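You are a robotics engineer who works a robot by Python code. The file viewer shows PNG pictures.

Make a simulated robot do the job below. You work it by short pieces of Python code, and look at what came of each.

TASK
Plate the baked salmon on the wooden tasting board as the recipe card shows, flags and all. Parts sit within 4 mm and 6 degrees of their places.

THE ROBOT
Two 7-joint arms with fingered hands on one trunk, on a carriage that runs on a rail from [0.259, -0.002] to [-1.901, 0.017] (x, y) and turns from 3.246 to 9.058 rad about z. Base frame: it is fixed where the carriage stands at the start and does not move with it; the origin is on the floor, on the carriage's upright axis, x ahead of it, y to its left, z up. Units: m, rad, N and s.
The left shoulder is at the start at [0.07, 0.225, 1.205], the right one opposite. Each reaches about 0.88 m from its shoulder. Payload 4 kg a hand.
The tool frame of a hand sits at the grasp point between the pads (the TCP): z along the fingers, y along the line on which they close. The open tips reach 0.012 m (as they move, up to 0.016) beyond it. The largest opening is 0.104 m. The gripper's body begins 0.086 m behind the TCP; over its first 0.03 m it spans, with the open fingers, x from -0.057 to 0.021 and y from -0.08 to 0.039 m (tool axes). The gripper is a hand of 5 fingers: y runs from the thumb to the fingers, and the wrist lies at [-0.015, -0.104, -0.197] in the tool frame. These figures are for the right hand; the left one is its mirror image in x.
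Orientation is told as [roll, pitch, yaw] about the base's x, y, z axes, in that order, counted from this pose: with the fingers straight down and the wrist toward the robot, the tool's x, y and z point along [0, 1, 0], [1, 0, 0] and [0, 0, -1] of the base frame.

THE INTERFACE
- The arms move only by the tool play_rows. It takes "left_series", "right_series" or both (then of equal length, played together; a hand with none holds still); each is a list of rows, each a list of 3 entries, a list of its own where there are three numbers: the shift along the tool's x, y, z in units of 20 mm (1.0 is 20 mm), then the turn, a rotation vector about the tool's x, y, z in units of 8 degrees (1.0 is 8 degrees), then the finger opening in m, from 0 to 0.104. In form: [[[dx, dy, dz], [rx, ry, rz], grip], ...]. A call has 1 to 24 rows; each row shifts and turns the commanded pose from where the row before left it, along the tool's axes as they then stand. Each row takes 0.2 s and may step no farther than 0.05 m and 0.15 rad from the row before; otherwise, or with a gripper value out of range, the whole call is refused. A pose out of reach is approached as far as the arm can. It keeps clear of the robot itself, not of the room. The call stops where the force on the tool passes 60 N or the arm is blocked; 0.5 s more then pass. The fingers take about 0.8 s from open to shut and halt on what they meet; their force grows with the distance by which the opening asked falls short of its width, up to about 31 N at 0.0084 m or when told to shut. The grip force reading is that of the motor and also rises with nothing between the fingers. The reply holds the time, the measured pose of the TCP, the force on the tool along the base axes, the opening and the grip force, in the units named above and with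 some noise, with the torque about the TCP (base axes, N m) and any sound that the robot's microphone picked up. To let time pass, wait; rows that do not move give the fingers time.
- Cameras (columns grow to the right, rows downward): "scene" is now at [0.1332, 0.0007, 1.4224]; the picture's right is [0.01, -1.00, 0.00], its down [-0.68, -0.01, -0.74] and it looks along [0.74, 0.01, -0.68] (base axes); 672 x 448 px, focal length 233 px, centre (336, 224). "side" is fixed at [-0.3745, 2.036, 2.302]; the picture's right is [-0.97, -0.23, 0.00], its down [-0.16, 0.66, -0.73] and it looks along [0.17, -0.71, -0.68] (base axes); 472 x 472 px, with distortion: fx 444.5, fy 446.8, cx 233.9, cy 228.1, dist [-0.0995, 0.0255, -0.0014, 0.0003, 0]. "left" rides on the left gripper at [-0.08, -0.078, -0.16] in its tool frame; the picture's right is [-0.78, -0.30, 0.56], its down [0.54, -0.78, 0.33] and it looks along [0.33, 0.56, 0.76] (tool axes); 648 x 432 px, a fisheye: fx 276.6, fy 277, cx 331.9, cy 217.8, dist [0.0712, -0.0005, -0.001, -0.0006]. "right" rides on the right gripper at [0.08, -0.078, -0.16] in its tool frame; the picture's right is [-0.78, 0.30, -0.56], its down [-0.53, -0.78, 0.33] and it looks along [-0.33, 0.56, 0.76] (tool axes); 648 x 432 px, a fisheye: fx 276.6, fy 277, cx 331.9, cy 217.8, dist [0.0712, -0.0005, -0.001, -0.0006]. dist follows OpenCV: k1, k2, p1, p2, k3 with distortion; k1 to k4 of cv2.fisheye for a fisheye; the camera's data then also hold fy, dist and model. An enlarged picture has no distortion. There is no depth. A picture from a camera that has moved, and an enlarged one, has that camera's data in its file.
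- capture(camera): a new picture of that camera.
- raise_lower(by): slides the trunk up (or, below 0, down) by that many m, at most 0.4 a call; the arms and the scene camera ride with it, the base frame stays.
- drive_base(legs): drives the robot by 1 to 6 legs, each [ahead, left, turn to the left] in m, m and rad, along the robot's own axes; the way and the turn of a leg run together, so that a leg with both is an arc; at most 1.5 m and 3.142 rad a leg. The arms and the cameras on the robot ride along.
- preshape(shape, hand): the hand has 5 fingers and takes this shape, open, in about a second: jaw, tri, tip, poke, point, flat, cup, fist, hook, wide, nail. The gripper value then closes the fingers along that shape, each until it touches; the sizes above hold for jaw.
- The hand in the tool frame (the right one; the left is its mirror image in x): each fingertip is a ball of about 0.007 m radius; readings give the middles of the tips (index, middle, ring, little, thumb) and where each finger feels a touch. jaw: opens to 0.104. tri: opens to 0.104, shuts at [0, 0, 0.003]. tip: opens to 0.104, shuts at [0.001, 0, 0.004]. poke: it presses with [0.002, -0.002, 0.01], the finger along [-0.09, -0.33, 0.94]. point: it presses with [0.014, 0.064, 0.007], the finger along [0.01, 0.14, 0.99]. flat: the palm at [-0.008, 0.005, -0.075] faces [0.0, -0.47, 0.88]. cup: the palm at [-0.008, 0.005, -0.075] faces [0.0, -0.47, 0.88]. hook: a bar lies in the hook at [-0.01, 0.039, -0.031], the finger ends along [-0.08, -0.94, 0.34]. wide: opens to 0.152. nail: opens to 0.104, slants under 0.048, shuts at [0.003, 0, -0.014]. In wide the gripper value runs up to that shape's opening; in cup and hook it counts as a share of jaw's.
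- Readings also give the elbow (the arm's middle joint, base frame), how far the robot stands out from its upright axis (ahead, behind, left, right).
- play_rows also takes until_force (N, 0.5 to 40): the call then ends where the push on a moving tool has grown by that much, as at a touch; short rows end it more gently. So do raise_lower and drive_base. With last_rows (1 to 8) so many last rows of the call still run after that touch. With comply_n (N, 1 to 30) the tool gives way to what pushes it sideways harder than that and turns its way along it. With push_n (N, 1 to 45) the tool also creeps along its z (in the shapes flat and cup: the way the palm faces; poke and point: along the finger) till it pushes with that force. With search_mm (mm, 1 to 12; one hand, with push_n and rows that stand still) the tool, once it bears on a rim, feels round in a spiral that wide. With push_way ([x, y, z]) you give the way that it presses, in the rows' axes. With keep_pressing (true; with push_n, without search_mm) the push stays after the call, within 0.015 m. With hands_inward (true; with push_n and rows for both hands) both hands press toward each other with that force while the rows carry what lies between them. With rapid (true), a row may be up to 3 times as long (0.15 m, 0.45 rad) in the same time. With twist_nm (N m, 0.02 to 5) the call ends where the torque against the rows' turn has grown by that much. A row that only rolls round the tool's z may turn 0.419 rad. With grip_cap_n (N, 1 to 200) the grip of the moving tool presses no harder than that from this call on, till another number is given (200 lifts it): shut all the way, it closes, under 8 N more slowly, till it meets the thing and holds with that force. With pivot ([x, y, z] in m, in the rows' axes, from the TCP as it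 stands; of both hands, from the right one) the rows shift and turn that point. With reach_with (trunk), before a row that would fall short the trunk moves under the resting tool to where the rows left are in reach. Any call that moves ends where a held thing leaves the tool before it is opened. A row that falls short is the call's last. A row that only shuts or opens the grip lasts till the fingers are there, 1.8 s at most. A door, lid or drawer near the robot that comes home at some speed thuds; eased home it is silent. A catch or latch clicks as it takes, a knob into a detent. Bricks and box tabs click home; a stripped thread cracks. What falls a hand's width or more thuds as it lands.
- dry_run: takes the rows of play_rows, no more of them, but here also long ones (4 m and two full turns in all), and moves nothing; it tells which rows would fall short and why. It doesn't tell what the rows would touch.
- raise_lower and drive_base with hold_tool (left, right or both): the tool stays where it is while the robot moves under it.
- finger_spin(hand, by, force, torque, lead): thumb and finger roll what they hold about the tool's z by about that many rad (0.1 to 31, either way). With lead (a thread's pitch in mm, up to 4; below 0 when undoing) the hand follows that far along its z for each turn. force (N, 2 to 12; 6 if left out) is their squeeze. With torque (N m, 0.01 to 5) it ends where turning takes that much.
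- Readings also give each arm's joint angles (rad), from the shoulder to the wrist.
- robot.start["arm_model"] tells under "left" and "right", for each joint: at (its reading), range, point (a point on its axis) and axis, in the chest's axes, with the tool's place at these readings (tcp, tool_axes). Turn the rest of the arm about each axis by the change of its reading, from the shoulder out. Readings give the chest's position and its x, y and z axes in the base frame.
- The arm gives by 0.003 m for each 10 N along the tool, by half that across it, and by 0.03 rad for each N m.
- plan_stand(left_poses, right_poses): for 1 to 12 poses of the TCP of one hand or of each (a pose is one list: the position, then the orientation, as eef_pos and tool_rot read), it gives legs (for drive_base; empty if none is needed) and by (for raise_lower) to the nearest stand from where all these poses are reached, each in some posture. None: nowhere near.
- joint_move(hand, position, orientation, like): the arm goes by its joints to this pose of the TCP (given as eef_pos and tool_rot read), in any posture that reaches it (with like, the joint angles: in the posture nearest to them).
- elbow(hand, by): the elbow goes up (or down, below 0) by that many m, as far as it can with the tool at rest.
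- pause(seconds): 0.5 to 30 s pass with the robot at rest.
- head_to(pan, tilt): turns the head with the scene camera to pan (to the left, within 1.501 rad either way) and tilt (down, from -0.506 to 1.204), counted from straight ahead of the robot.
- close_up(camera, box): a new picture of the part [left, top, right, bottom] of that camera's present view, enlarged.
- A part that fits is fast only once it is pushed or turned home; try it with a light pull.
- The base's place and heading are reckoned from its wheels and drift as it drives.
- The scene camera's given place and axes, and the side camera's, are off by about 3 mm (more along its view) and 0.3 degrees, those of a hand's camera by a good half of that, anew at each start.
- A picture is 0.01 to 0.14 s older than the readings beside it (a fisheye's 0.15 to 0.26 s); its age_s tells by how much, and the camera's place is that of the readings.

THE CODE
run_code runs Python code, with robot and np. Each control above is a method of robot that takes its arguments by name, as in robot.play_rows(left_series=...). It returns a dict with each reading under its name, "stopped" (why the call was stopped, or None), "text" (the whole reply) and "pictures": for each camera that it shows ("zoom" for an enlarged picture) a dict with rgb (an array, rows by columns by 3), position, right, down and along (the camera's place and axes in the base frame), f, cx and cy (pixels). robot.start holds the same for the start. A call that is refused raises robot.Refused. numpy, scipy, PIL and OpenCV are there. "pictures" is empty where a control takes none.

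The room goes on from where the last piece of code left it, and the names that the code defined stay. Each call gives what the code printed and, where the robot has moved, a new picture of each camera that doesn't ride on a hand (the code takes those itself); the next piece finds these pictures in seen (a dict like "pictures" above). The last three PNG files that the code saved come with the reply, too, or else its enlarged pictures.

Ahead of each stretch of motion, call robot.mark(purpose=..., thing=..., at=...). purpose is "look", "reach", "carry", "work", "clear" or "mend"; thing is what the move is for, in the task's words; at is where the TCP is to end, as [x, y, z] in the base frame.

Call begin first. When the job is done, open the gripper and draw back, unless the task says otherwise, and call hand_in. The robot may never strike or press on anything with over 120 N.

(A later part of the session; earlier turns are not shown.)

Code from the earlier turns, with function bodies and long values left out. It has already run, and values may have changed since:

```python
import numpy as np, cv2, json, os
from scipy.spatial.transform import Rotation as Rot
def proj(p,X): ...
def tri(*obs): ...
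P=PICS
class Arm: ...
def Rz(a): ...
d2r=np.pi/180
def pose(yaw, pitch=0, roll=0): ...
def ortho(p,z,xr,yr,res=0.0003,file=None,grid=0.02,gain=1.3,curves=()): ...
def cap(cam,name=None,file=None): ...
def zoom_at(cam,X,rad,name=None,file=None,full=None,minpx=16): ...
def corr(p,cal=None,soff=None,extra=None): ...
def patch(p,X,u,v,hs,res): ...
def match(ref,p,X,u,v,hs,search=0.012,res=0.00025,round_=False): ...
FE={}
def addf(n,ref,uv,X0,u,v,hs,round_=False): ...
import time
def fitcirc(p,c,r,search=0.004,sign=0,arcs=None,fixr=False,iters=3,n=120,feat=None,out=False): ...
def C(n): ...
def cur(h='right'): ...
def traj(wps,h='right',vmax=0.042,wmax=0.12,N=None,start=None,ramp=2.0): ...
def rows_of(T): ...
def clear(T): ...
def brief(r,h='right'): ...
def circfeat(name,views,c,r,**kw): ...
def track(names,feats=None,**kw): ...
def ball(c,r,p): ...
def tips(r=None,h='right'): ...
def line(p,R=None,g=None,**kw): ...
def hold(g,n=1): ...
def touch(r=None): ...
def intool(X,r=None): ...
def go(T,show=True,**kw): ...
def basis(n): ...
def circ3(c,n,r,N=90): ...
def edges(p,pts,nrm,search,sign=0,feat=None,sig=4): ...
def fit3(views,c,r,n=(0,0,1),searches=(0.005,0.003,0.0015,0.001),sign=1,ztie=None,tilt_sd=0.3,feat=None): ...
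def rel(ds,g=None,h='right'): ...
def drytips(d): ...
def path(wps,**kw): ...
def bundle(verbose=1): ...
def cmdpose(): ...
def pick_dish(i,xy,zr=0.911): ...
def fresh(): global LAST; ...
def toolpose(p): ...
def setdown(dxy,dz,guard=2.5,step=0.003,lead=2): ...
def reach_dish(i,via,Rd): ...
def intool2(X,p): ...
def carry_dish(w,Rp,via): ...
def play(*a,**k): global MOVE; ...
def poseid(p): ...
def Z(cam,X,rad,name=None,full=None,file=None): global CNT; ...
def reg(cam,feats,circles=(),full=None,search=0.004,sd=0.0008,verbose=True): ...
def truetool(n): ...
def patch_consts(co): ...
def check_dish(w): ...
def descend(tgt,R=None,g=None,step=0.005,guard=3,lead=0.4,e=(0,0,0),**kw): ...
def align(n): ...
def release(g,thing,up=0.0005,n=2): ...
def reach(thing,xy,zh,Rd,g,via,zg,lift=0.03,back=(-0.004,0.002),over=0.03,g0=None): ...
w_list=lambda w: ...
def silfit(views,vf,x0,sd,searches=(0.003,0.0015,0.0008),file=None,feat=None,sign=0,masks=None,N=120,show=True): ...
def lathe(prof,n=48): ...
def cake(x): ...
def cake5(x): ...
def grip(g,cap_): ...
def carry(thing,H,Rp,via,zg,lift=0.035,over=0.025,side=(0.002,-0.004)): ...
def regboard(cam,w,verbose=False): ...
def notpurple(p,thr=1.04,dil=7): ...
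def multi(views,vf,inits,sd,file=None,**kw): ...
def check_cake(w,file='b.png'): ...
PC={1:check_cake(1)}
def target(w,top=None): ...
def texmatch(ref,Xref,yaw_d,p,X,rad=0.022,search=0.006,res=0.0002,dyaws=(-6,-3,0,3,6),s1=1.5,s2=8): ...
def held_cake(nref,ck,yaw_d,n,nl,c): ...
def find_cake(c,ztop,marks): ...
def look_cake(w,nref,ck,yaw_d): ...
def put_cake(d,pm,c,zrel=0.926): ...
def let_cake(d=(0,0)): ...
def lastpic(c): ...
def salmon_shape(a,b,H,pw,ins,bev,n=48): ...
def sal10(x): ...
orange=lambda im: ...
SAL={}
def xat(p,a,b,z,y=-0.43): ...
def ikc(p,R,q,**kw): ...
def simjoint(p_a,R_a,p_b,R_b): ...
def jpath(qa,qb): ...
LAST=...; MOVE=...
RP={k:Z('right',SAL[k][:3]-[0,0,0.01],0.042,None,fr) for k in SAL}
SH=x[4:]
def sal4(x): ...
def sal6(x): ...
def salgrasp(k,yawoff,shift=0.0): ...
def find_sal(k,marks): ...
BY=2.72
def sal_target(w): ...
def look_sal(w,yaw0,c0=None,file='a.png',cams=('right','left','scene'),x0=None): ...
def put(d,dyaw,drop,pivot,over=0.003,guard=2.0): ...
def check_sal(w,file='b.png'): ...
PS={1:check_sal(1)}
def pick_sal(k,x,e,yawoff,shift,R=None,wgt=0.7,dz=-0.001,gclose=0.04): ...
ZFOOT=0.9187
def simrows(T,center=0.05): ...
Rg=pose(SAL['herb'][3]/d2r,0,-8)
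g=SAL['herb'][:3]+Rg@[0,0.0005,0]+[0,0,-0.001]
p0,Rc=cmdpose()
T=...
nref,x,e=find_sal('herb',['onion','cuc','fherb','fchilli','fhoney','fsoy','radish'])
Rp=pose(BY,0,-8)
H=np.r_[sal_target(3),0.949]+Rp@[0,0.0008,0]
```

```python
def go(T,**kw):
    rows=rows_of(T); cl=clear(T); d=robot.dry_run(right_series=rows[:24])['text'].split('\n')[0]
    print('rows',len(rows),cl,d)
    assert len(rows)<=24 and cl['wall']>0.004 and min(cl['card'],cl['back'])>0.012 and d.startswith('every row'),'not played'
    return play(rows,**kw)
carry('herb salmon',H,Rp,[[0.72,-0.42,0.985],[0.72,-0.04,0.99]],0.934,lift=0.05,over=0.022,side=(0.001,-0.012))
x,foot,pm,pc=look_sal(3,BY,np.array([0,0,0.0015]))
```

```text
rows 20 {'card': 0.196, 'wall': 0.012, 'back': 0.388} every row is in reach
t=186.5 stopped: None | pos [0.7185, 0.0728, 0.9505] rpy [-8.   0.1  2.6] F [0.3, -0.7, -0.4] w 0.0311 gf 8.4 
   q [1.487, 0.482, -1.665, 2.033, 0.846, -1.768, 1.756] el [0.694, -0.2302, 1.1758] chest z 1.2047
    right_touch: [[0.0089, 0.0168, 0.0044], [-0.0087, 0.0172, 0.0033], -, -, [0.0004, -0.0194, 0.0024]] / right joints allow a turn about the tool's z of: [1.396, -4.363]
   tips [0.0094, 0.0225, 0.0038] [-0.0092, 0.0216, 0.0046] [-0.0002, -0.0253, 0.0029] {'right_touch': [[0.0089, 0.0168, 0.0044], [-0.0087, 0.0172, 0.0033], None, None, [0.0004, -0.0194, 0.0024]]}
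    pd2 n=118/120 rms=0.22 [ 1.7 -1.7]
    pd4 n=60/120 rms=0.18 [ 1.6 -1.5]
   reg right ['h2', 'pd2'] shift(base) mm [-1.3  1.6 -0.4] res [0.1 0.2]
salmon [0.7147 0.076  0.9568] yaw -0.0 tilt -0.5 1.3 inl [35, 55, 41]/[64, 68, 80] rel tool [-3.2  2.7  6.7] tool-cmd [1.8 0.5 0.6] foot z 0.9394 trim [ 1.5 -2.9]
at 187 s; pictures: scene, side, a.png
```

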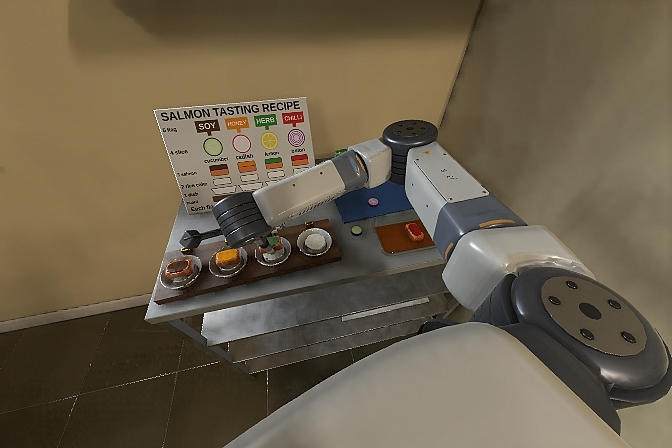

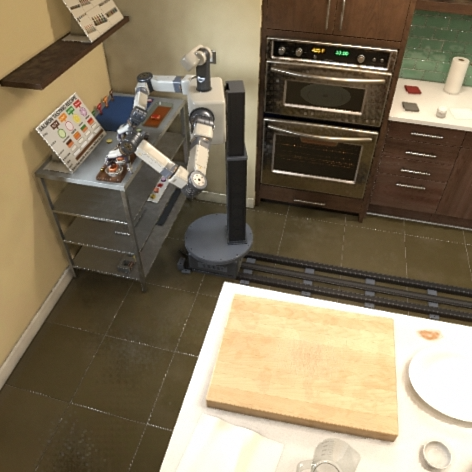

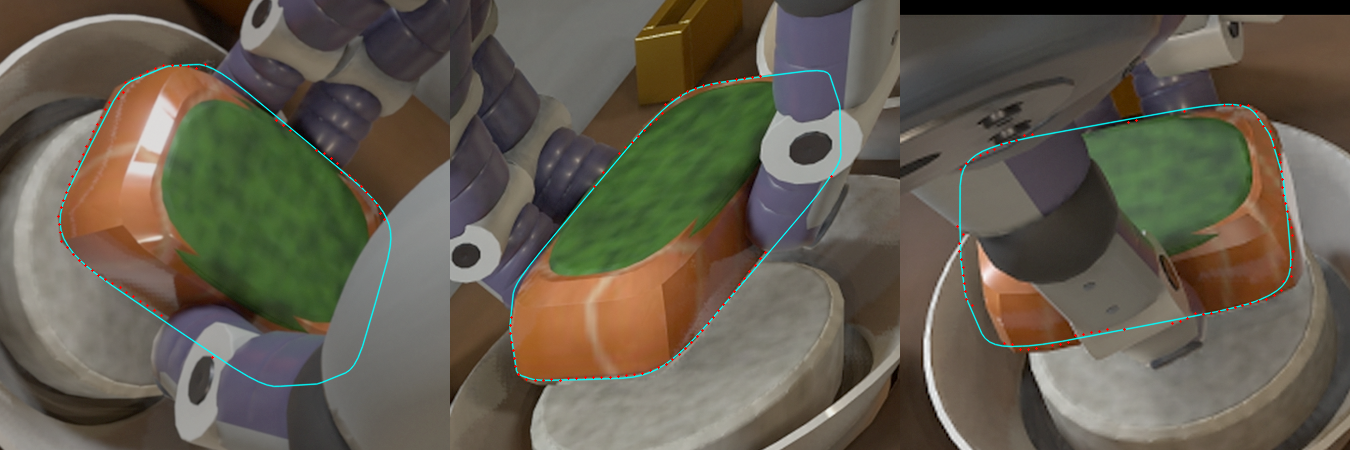

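```python
vs=[lastpic(c) for c in 'RLS']; Xg=np.array([0.7178,-0.5681,0.8989]); yd=BY+37.4
ms=[texmatch(C(RP['herb']),Xg,yd,C(v),pm+[-0.001,0,0.005],rad=0.011,search=0.008,dyaws=(-6,-4.5,-3,-1.5,0,1.5,3,4.5,6)) for v in vs[:2]]; print(ms)
X,er=tri(*[(C(v),proj(C(v),m[1])[0]) for v,m in zip(vs,ms)]); print('glaze centre',X,er,'rel tool',(X-pm)*1000)
def sal7(x): 
    s=SH.copy(); s[2]=x[6]; return salmon_shape(*s)@(Rot.from_rotvec([x[4],x[5],0]).as_matrix()@Rz(x[3])).T+x[:3]
x7,inf=silfit([C(v) for v in vs],sal7,np.r_[X-[0,0,0.003],BY*d2r,0,0,0.019],[.0005,.0005,.0005,.1,.1,.1,.003],searches=(0.003,0.002,0.001,0.0007),feat=orange,masks=[notpurple(C(v)) for v in vs],file='a.png'); print(x7[:3],x7[3:6]/d2r,x7[6],inf)
```

```text
[(0.9570552110671997, array([0.7175, 0.0745, 0.9551]), 0), (0.947944700717926, array([0.7197, 0.0703, 0.9551]), 1.5)]
glaze centre [0.7135 0.0789 0.9617] [0.0002782231400058002, 0.0002782231400059844] rel tool [-4.4206  5.5679 11.5678]
[0.7142 0.0757 0.956 ] [ 0.5839  0.0324 -3.825 ] 0.016528987184775454 inl [37, 47, 44]/[64, 67, 81]
at 187 s; pictures: a.png
```

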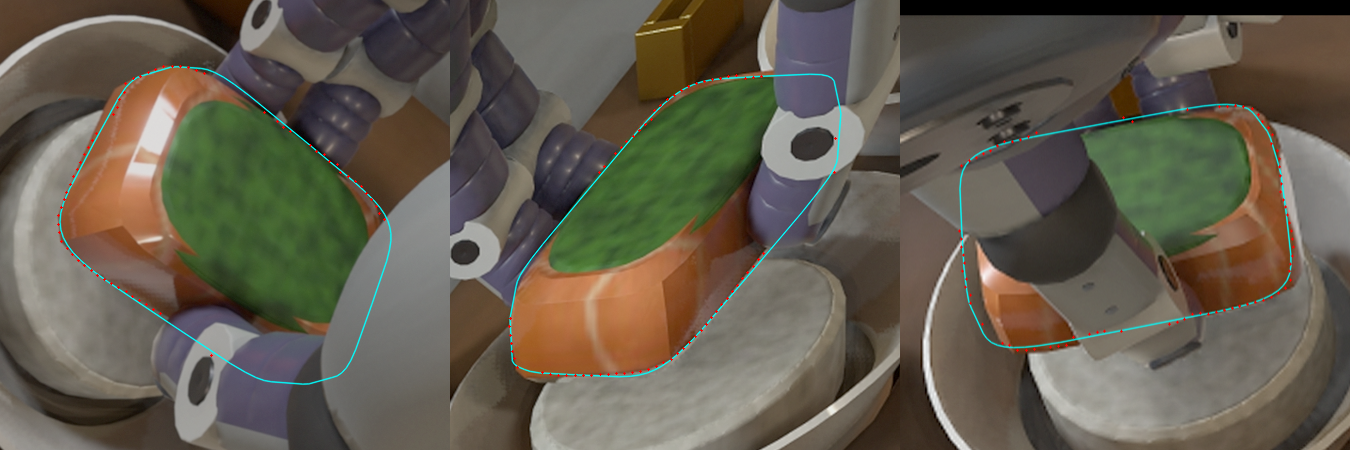

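```python
for v,ar in zip(vs,([(40,190)],[(70,200)],[(130,330)])):
    big=Z(P[v]['cam'],FE['pd3']['X'],0.06); print(v,[f for f in FE if any(k.startswith(v[0]+'%d_'%MOVE) for k in FE[f]['obs'])],fitcirc(C(big),FE['pd3']['X'],.046,0.004,sign=1,arcs=ar,fixr=True))
print(FE['pd3']['X'])
o=np.array([0,-0.011,0]); Xg2=Xg+Rz(-37.4*d2r)@o; X0=pm+[-0.001,0,0.005]+Rz(BY*d2r)@o
ms2=[texmatch(C(RP['herb']),Xg2,yd,C(v),X0,rad=0.007,search=0.008,dyaws=(0,)) for v in vs]; print(ms2)
for idx in ((0,2),(1,2),(0,1,2)):
    X,er=tri(*[(C(vs[i]),proj(C(vs[i]),ms2[i][1])[0]) for i in idx]); X=X-Rz(BY*d2r)@o; print(idx,X,np.array(er)*1000,'rel tool',(X-pm)*1000)
```

```text
R152_496 ['h2', 'pd2'] (array([0.7161, 0.0733, 0.9188]), 0.046, 'n=50/50 rms=0.04')
L152_503 ['h2', 'h3', 'c_cuc', 'c_rice'] (array([0.7157, 0.073 , 0.9188]), 0.046, 'n=42/43 rms=0.06')
S152_510 ['h4', 'c_cuc', 'c_rice'] (array([0.7159, 0.0728, 0.9188]), 0.046, 'n=67/67 rms=0.07')
[0.7159 0.073  0.9188]
[(0.95308518409729, array([0.718 , 0.0637, 0.9551]), 0), (0.9777378439903259, array([0.7202, 0.0591, 0.9551]), 0), (0.9682789444923401, array([0.718 , 0.0635, 0.9551]), 0)]
(0, 2) [0.7176 0.0745 0.9549] [0.0202 0.0202] rel tool [-0.2601  1.2321  4.7975]
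(1, 2) [0.7161 0.0742 0.9579] [0.6459 0.6459] rel tool [-1.8121  0.9136  7.7463]
(0, 1, 2) [0.7166 0.0746 0.957 ] [1.2303 1.2253 0.6404] rel tool [-1.312   1.3468  6.931 ]
at 187 s; pictures: 1129_zoom.png, 1131_zoom.png, 1133_zoom.png
```

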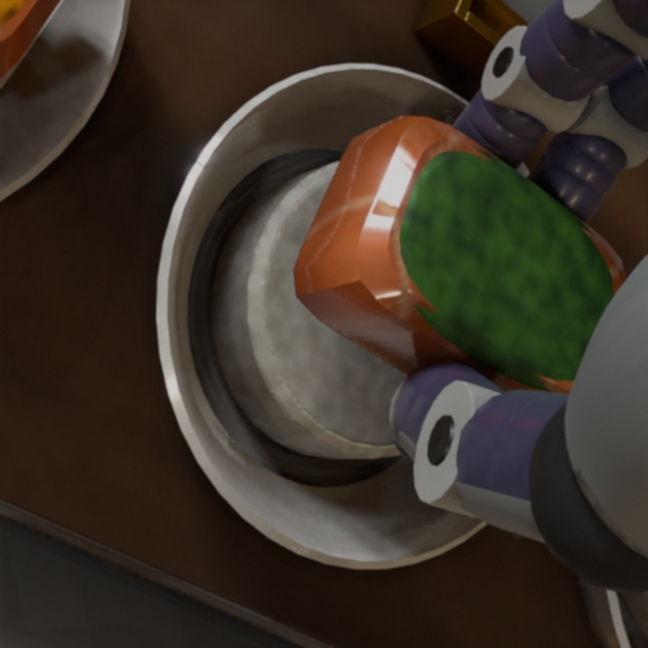

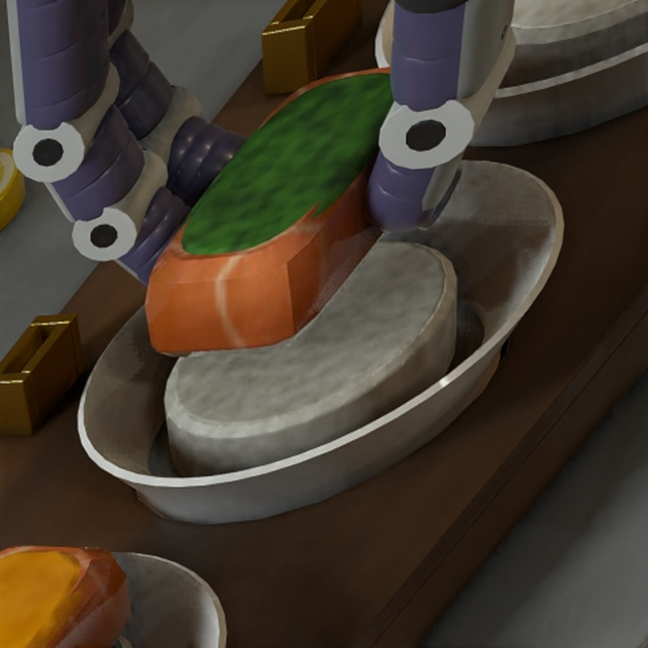

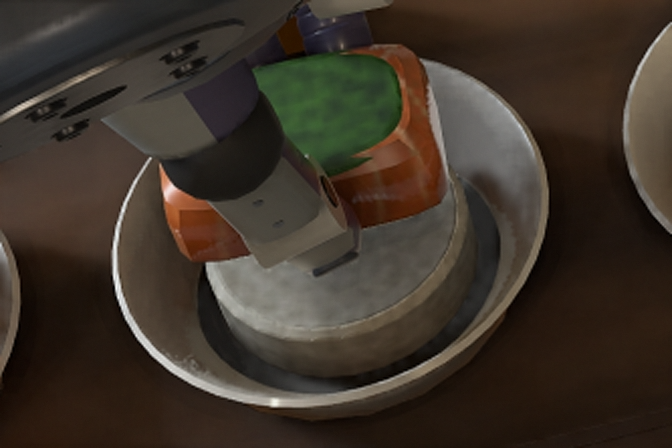

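```python
def still(s=0.5):
    global LAST,MOVE
    LAST=robot.pause(seconds=s); MOVE+=1; return LAST
still()
x,foot,pm,pc=look_sal(3,BY,np.array([0,0.001,0.0018]))
vs=[lastpic(c) for c in 'RLS']
ms2=[texmatch(C(RP['herb']),Xg2,yd,C(v),X0,rad=0.007,search=0.008,dyaws=(0,)) for v in vs]
for idx in ((0,2),(1,2),(0,1,2)):
    X,er=tri(*[(C(vs[i]),proj(C(vs[i]),ms2[i][1])[0]) for i in idx]); X=X-Rz(BY*d2r)@o; print(idx,X,np.array(er)*1000,'rel tool',(X-pm)*1000)
print('read',cur()[0],'cmd',pc,'pic',pm)
```

```text
pd2 n=118/120 rms=0.43 [ 1.4 -1.9]
    pd4 n=60/120 rms=0.30 [ 1.3 -3.3]
   reg right ['h2', 'pd2'] shift(base) mm [-1.   1.7 -0.6] res [0.1 0.2]
salmon [0.7179 0.0741 0.9514] yaw 3.7 tilt 0.6 0.8 inl [61, 58, 70]/[71, 71, 78] rel tool [-0.2  1.   1.4] tool-cmd [2.  0.4 0.4] foot z 0.9340 trim [-1.9 -1.3]
(0, 2) [0.7179 0.0741 0.9546] [0.0368 0.0368] rel tool [-0.1831  1.0017  4.6837]
(1, 2) [0.7179 0.0742 0.9546] [0.0422 0.0422] rel tool [-0.2324  1.0076  4.6206]
(0, 1, 2) [0.7179 0.0741 0.9546] [0.0743 0.0774 0.0231] rel tool [-0.1935  0.9905  4.6312]
read [0.7184 0.0725 0.9505] cmd [0.7161 0.0728 0.9495] pic [0.7181 0.0731 0.95  ]
at 187 s; pictures: scene, side, a.png
```

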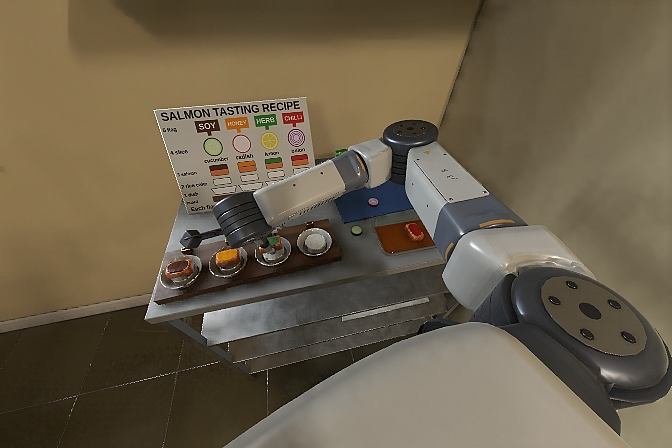

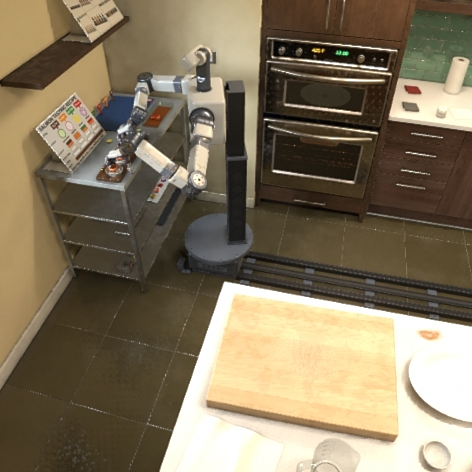

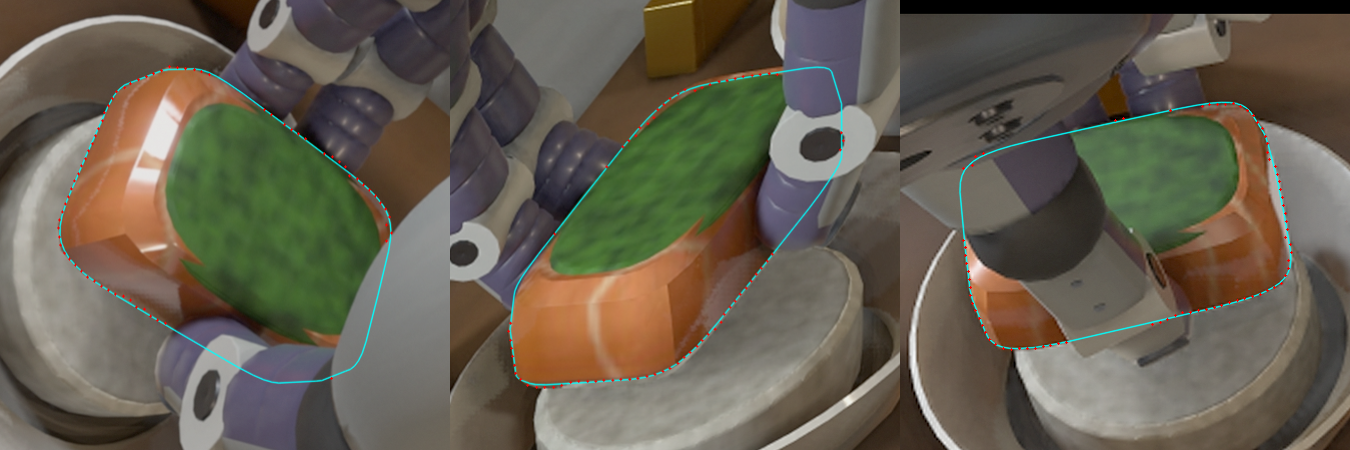

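```python
d=sal_target(3)-x[:2]+0.25*(pm-pc)[:2]; dz=foot[2]-ZFOOT-0.0035; pcx,Rc=cmdpose(); dy=(BY*d2r-x[3])*0.7
r=play(rows_of(traj([(pcx+np.r_[d,-dz*0.6],Rz(dy)@Rc,None),(pcx+np.r_[d,-dz],Rz(dy)@Rc,None)],start=(pcx,Rc),vmax=0.005,ramp=0.5))); still()
x,foot,pm,pc=look_sal(3,BY,x[:3]-pm)
def finish(d,drop,guard=2.0,over=0.003):
    n=int(np.ceil((drop+over-0.001)/0.0015)); r=play(rel([[d[0],d[1],-0.001]]+[[0,0,-(drop+over-0.001)/n]]*n),until_force=guard); touch(); still(); return r
d=sal_target(3)-x[:2]; assert np.linalg.norm(d)<0.003
finish(d,foot[2]-ZFOOT)
x,foot,pm,pc=look_sal(3,BY,x[:3]-pm,file='b.png')
```

```text
t=188.0 stopped: None | pos [0.7161, 0.0717, 0.9376] rpy [-7.9  0.1  2.1] F [-0.1, 0.1, -0.2] w 0.0311 gf 7.5 
   q [1.463, 0.48, -1.679, 2.035, 0.822, -1.766, 1.777] el [0.6928, -0.2292, 1.1702] chest z 1.2047
    right_touch: [[0.0083, 0.0168, 0.0041], [-0.0094, 0.018, 0.0046], -, -, [0.0001, -0.0186, 0.0026]] / right joints allow a turn about the tool's z of: [1.396, -4.363]
    pd2 n=116/120 rms=0.39 [ 0.6 -2.5]
    pd4 n=61/120 rms=0.37 [ 0.7 -4.2]
   reg right ['h2', 'pd2', 'pd4'] shift(base) mm [ 0.   2.3 -1.1] res [0.2 0.2 0.1]
salmon [0.715  0.073  0.9393] yaw 3.0 tilt 0.8 0.3 inl [65, 63, 66]/[71, 70, 86] rel tool [-0.7  1.   1.9] tool-cmd [ 1.  -0.  -0.6] foot z 0.9218 trim [ 0.9 -0.3]
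t=190.0 stopped: stopped in row 5 (right hand): the force on the tool changed by as much as was asked; the commanded pose now lies on the row's line, as far along as the tool got | pos [0.716, 0.072, 0.9338] rpy [-7.9  0.   2.1] F [0.3, -0.5, 0.4] w 0.031 gf 8.1 
   q [1.456, 0.478, -1.682, 2.028, 0.813, -1.761, 1.777] el [0.6948, -0.2294, 1.1701] chest z 1.2047
    right_touch: [[0.0087, 0.0167, 0.0039], [-0.0093, 0.0171, 0.0042], -, -, [0.0003, -0.0184, 0.0032]] / right joints allow a turn about the tool's z of: [1.396, -4.363] / stopped in row 5 (right hand): the force on the tool changed by as much as was asked; the commanded pose now lies on the row's line, as far along as the tool got
   tips [0.0094, 0.0225, 0.0038] [-0.0092, 0.0216, 0.0046] [-0.0002, -0.0253, 0.0029] {'right_touch': [[0.0087, 0.0167, 0.0039], [-0.0093, 0.0171, 0.0042], None, None, [0.0003, -0.0184, 0.0032]]}
    pd2 n=115/120 rms=0.39 [0.8 0.5]
    pd4 n=61/120 rms=0.39 [ 0.7 -0.8]
   reg right ['h2', 'pd2', 'pd4'] shift(base) mm [-0.3 -0.4 -0.9] res [0.2 0.1 0.1]
salmon [0.716  0.0735 0.9358] yaw 3.1 tilt 1.6 -0.2 inl [62, 69, 69]/[70, 70, 85] rel tool [-0.6  0.8  2. ] tool-cmd [ 1.1  0.8 -0.3] foot z 0.9184 trim [-0.2 -1.1]
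at 191 s; pictures: scene, side, a.png, b.png
```

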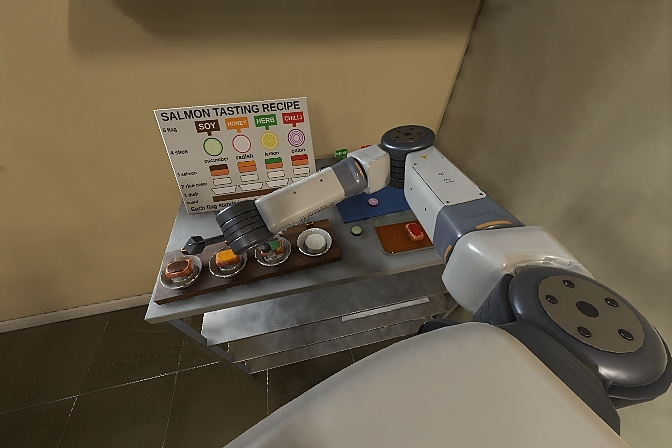

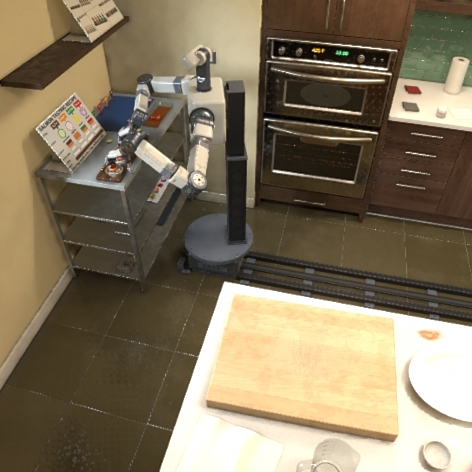

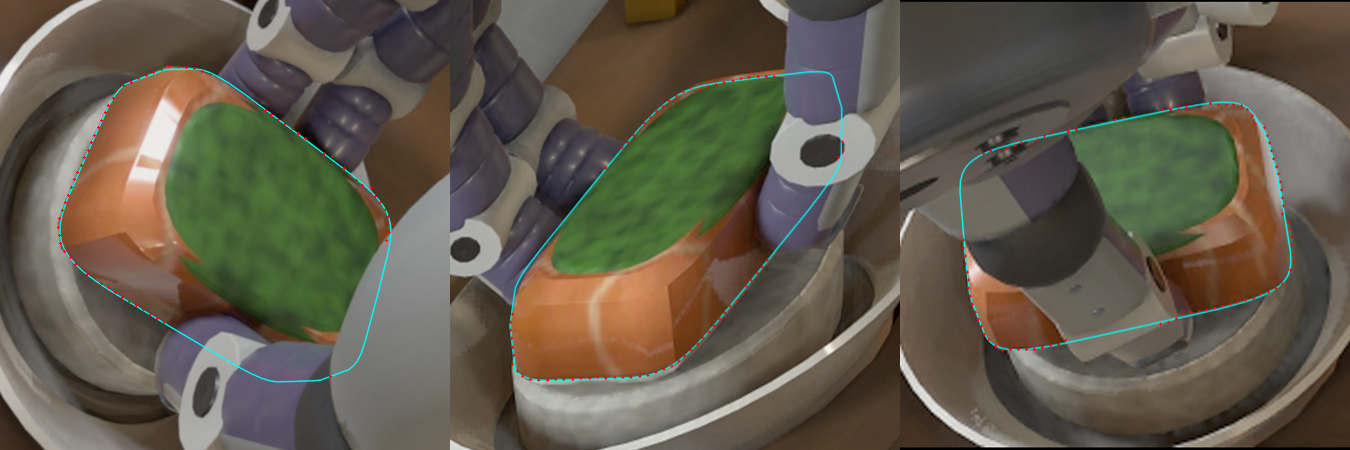

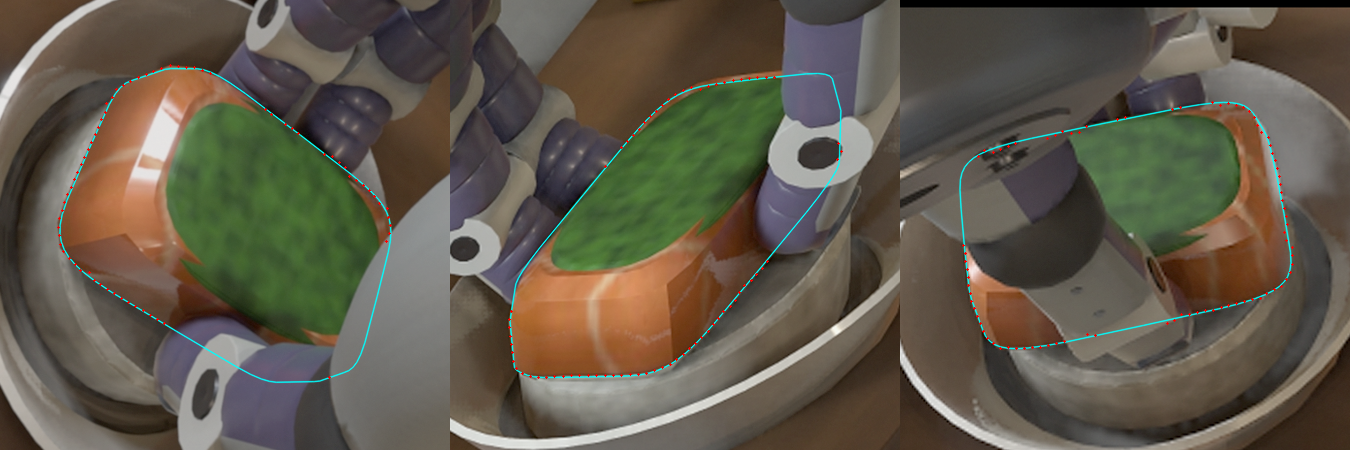

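```python
release(0.05,'herb salmon',up=0.001); still()
def measure_sal(w,cams=('scene','left'),file='b.png'):
    vs=[Z(cam,[*PC[w][:2],0.925],0.05,None,regboard(cam,w)) for cam in cams]
    x,inf=silfit([C(v) for v in vs],sal6,np.r_[PS[w][:3] if w in PS else np.r_[sal_target(w),0.936],BY*d2r,0,0],[.004,.004,.003,.1,.1,.1],file=file,searches=(0.003,0.0015,0.0007),feat=orange,masks=[notpurple(C(v)) for v in vs])
    print('salmon %d'%w,x[:3],'yaw off %.1f tilt %.1f %.1f'%(x[3]/d2r-BY,x[4]/d2r,x[5]/d2r),inf,'off well',np.round((x[:2]-FE['w%d'%w]['X'][:2])*1000,1),'off cake',np.round((x[:2]-PC[w][:2])*1000,1)); return x
PS[2]=measure_sal(2,('scene','left','right')); PS[3]=measure_sal(3,('scene','left','right'),'a.png')
```

```text
t=192.2 stopped: None | pos [0.7157, 0.0717, 0.9347] rpy [-7.9  0.1  2.1] F [-0.1, 0.3, -0.5] w 0.0499 gf 0.0 
   q [1.457, 0.48, -1.679, 2.03, 0.817, -1.763, 1.775] el [0.6948, -0.2294, 1.1701] chest z 1.2047
    right joints allow a turn about the tool's z of: [1.396, -4.363]
   tips [0.0084, 0.032, 0.0043] [-0.0088, 0.0323, 0.0042] [0.0001, -0.0325, 0.0032] {}
salmon 2 [0.7125 0.1808 0.9359] yaw off 0.4 tilt 0.3 1.3 inl [90, 105, 116]/[99, 120, 120] off well [ 2.3 -2.4] off cake [ 1.7 -0.9]
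salmon 3 [0.7156 0.0736 0.9362] yaw off -0.1 tilt 0.6 0.2 inl [87, 93, 88]/[100, 100, 98] off well [0.1 0.5] off cake [-0.5  0.9]
at 193 s; pictures: scene, side, b.png, a.png
```

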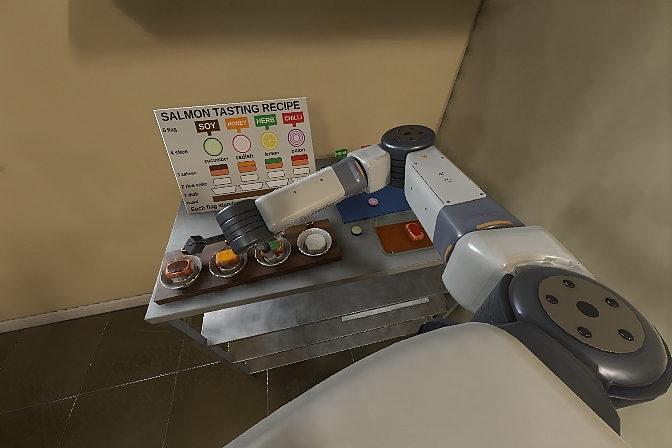

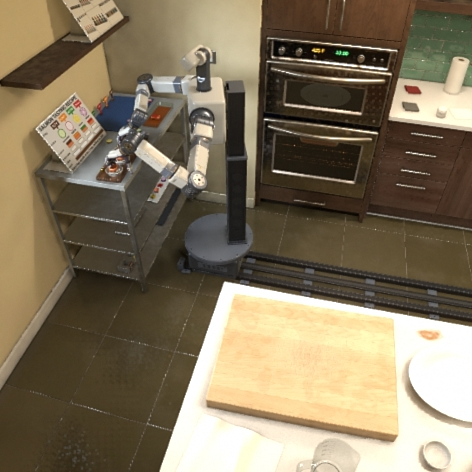

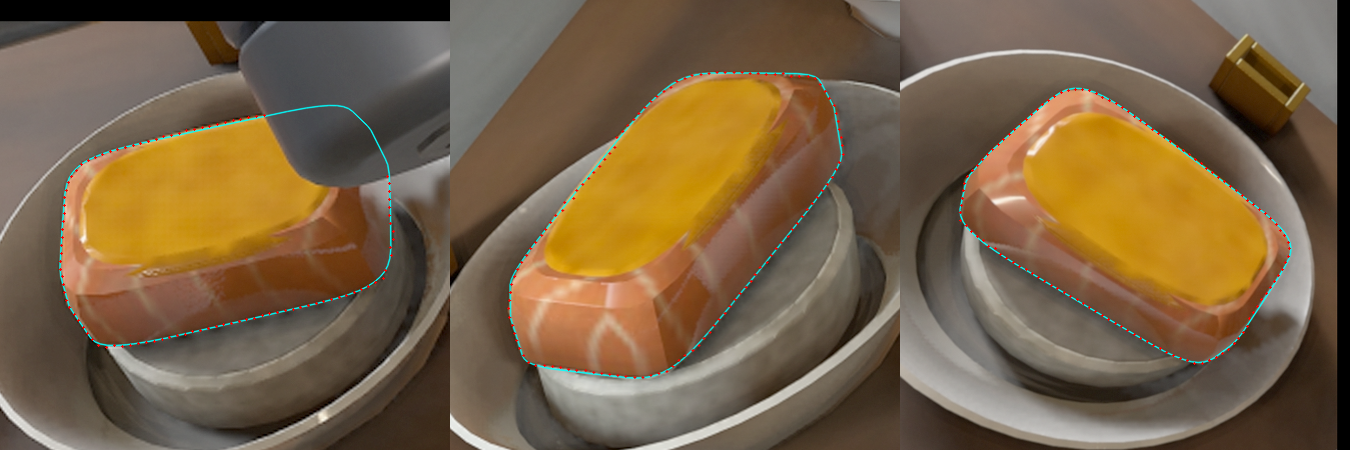

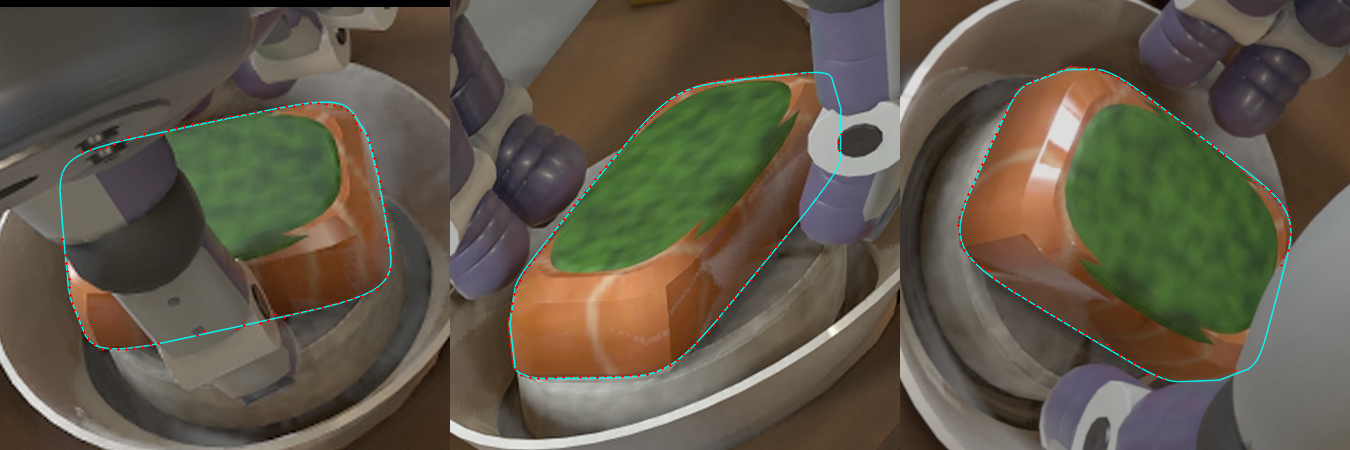

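```python
p0,Rc=cmdpose(); Rp=pose(BY+0.3); g=np.r_[PS[2][:2],0.9345]+Rp@[0,0.0005,0]
robot.mark(purpose='mend',thing='honey salmon',at=[float(v) for v in g])
r=go(path([(p0+[0,0.002,0.028],Rc,0.052),(g+[0,-0.002,0.028],Rp,0.052),(g,Rp,0.052)],vmax=0.03))
grip(0.02,8); still()
x,foot,pm,pc=look_sal(2,BY,np.r_[PS[2][:3]]-cmdpose()[0])
d=sal_target(2)-x[:2]
r=play(rel([[0,0,0.002],[d[0],d[1],0.001]])); still()
x,foot,pm,pc=look_sal(2,BY,x[:3]-pm)
d=sal_target(2)-x[:2]; assert np.linalg.norm(d)<0.003
finish(d*0.8,foot[2]-0.9184)
x,foot,pm,pc=look_sal(2,BY,x[:3]-pm,file='b.png')
```

```text
rows 8 {'card': 0.182, 'wall': 0.663, 'back': 0.385} every row is in reach
t=194.8 stopped: None | pos [0.7128, 0.181, 0.9339] rpy [-0.2  0.1  3.1] F [0.2, 0.2, 0.2] w 0.0501 gf 0.0 
   q [1.414, 0.244, -1.623, 1.796, 0.777, -1.682, 1.806] el [0.6884, -0.1498, 1.1524] chest z 1.2062
    right joints allow a turn about the tool's z of: [1.571, -4.189]
t=196.2 stopped: None | pos [0.7129, 0.1808, 0.9335] rpy [-0.2  0.1  3.1] F [-1.2, -0.2, 0.4] w 0.0309 gf 7.6 
   q [1.414, 0.244, -1.623, 1.796, 0.777, -1.681, 1.806] el [0.6884, -0.1498, 1.1524] chest z 1.2062
    right_mean force: [0.14, 0.11, 0.16] / right_touch: [[0.0092, 0.017, 0.0044], [-0.0095, 0.0162, 0.0042], -, -, [0.0005, -0.0194, 0.0033]] / right joints allow a turn about the tool's z of: [1.571, -4.189]
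   tips [0.0079, 0.0221, 0.004] [-0.0093, 0.0217, 0.0045] [-0.0001, -0.0242, 0.003] {'right_touch': [[0.0092, 0.017, 0.0044], [-0.0095, 0.0162, 0.0042], None, None, [0.0005, -0.0194, 0.0033]]}
    pd1 n=120/120 rms=0.22 [ 0.7 -1.4]
    pd3 n=46/120 rms=0.09 [ 0.7 -1.4]
   reg right ['h1', 'c_cuc', 'c_rice', 'pd1'] shift(base) mm [-0.6  1.1 -0. ] res [0.1 0.2 0.1 0.3]
salmon [0.7122 0.1805 0.9362] yaw 4.1 tilt 2.9 -1.5 inl [60, 62, 66]/[65, 72, 81] rel tool [-0.8 -1.2  1.8] tool-cmd [-0.2  1.3  0.4] foot z 0.9188 trim [-2.1  1. ]
t=197.5 stopped: None | pos [0.7118, 0.1831, 0.9362] rpy [-0.2  0.1  3.1] F [0.3, 0.1, -0.2] w 0.0309 gf 8.1 
   q [1.417, 0.241, -1.618, 1.794, 0.78, -1.686, 1.805] el [0.6877, -0.1447, 1.1542] chest z 1.2062
    right_touch: [[0.0087, 0.0171, 0.0036], [-0.0087, 0.0153, 0.004], -, -, [0.0001, -0.0186, 0.003]] / right joints allow a turn about the tool's z of: [1.571, -4.189]
    pd1 n=120/120 rms=0.25 [-0.6 -0.6]
    pd3 n=48/120 rms=0.13 [-0.7 -0.3]
   reg right ['h1', 'c_cuc', 'c_rice', 'pd1'] shift(base) mm [ 0.7  0.4 -0.3] res [0.1 0.1 0.1 0.2]
salmon [0.7115 0.182  0.939 ] yaw 3.9 tilt 2.7 -1.1 inl [62, 56, 60]/[67, 69, 76] rel tool [-0.8 -1.2  2.1] tool-cmd [ 0.7  0.7 -0.1] foot z 0.9216 trim [-1.3 -0.3]
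t=199.6 stopped: stopped in row 5 (right hand): the force on the tool changed by as much as was asked; the commanded pose now lies on the row's line, as far along as the tool got | pos [0.7112, 0.1826, 0.9325] rpy [-0.2  0.2  3.1] F [0.0, -0.6, 1.1] w 0.0301 gf 8.2 
   q [1.421, 0.237, -1.634, 1.792, 0.784, -1.676, 1.817] el [0.6889, -0.147, 1.1536] chest z 1.2065
    right_touch: [[0.0085, 0.0172, 0.0037], [-0.0088, 0.0174, 0.0051], -, -, [-0.0007, -0.0184, 0.0031]] / right joints allow a turn about the tool's z of: [1.571, -4.189] / stopped in row 5 (right hand): the force on the tool changed by as much as was asked; the commanded pose now lies on the row's line, as far along as the tool got
   tips [0.0079, 0.0221, 0.004] [-0.0093, 0.0217, 0.0045] [-0.0004, -0.0246, 0.0032] {'right_touch': [[0.0085, 0.0172, 0.0037], [-0.0088, 0.0174, 0.0051], None, None, [-0.0007, -0.0184, 0.0031]]}
    pd1 n=120/120 rms=0.10 [-0.6 -1.5]
    pd3 n=46/120 rms=0.06 [-0.1 -0.9]
   reg right ['h1', 'c_cuc', 'c_rice', 'pd1'] shift(base) mm [0.4 1.  0.3] res [0.2 0.3 0.2 0.4]
salmon [0.7107 0.1818 0.9356] yaw 4.9 tilt 4.1 -1.4 inl [48, 61, 63]/[64, 68, 84] rel tool [-0.7 -1.6  1.8] tool-cmd [ 0.6  0.3 -0.3] foot z 0.9182 trim [-0.5 -0.6]
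at 200 s; pictures: scene, side, a.png, b.png
```

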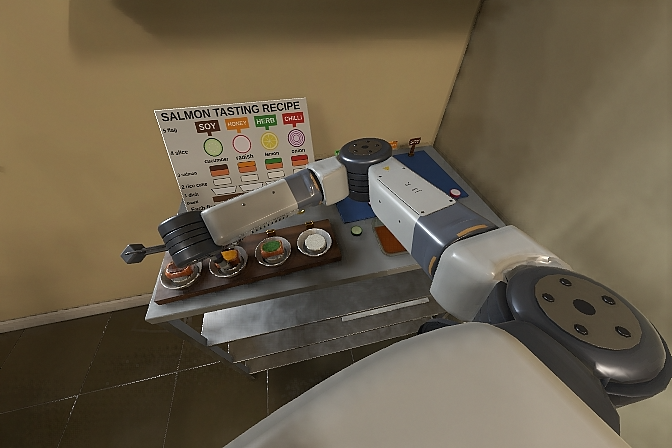

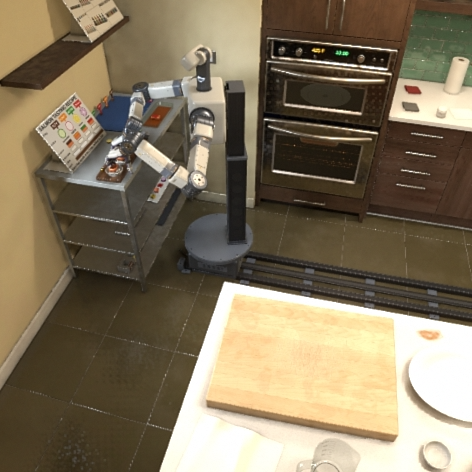

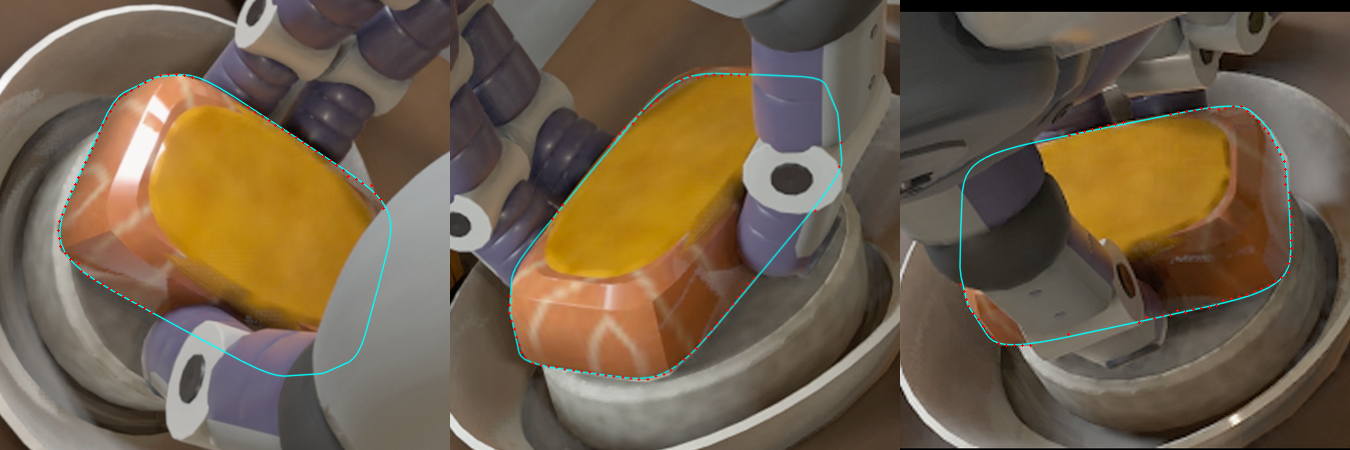

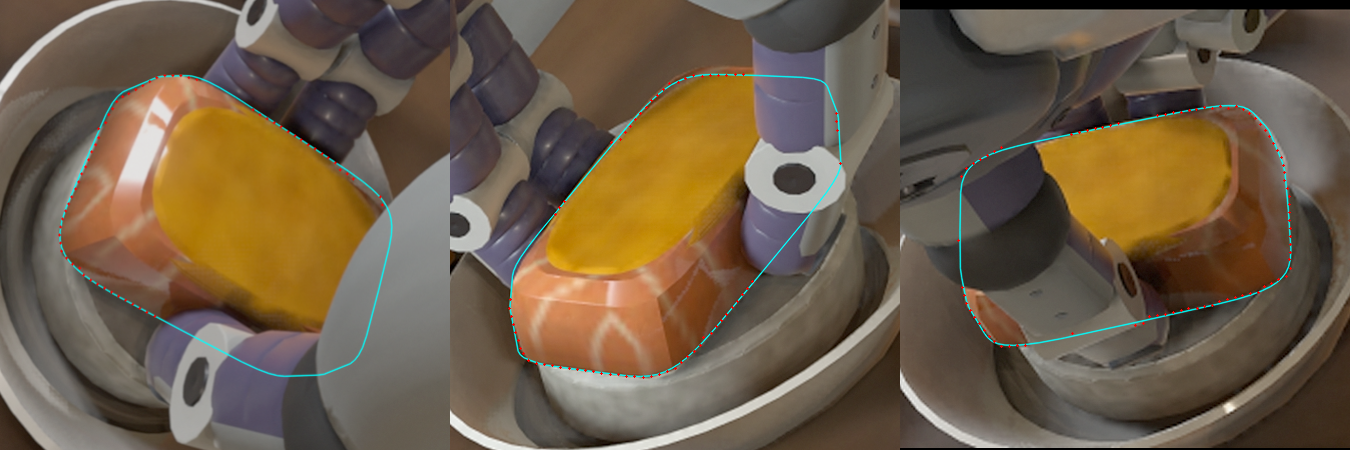

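```python
release(0.05,'honey salmon',up=0.001)
g,Rg=salgrasp('chilli',0); print(g)
reach('chilli salmon',g[:2],g[2]+0.03,Rg,0.052,[[0.712,0.08,0.988],[0.708,-0.22,0.985]],float(g[2]),back=(0,0.01),lift=0.032); still()
PS[2]=measure_sal(2); PS[3]=measure_sal(3,file='c.png')
nref,x,e=find_sal('chilli',['onion','cuc','lemon','fherb','fchilli','fhoney','radish','h4'])
```

```text
t=201.7 stopped: None | pos [0.7123, 0.1832, 0.9342] rpy [-0.2  0.1  3.1] F [0.3, 1.1, -0.2] w 0.0501 gf 0.1 
   q [1.422, 0.237, -1.632, 1.794, 0.784, -1.677, 1.815] el [0.6847, -0.1468, 1.1536] chest z 1.2065
    right joints allow a turn about the tool's z of: [1.571, -4.189]
   tips [0.0092, 0.0322, 0.0045] [-0.0091, 0.0318, 0.0041] [-0.0001, -0.0345, 0.0032] {}
[ 0.706  -0.3259  0.9011]
rows 17 {'card': 0.185, 'wall': 0.161, 'back': 0.38} every row is in reach
t=205.6 stopped: None | pos [0.7054, -0.3255, 0.9317] rpy [-0.1 -0.1 93.7] F [-0.2, -0.1, 0.5] w 0.0504 gf 0.0 
   q [1.367, 1.723, -1.62, 1.78, 2.215, -1.18, -1.475] el [0.4309, -0.5289, 1.2095] chest z 1.2036
    right joints allow a turn about the tool's z of: [3.665, -2.094]
salmon 2 [0.7108 0.182  0.936 ] yaw off 0.8 tilt 0.5 1.5 inl [111, 102]/[117, 120] off well [ 0.5 -1.2] off cake [-0.   0.3]
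salmon 3 [0.7156 0.0736 0.9362] yaw off -0.2 tilt 0.3 0.9 inl [114, 106]/[120, 120] off well [0.1 0.4] off cake [-0.5  0.8]
   reg right ['lemon'] shift(base) mm [ 0.4 -0.4 -0.1] res [0.1]
chilli [ 0.706  -0.3247  0.9021] 93.6 inl [101]/[103] vs before [-0.0101  1.7576 -0.0039] tool-cmd [-0.7422  0.2381  0.4957] [-0.   0.  -0.1]
at 206 s; pictures: scene, side, b.png, c.png, a.png
```

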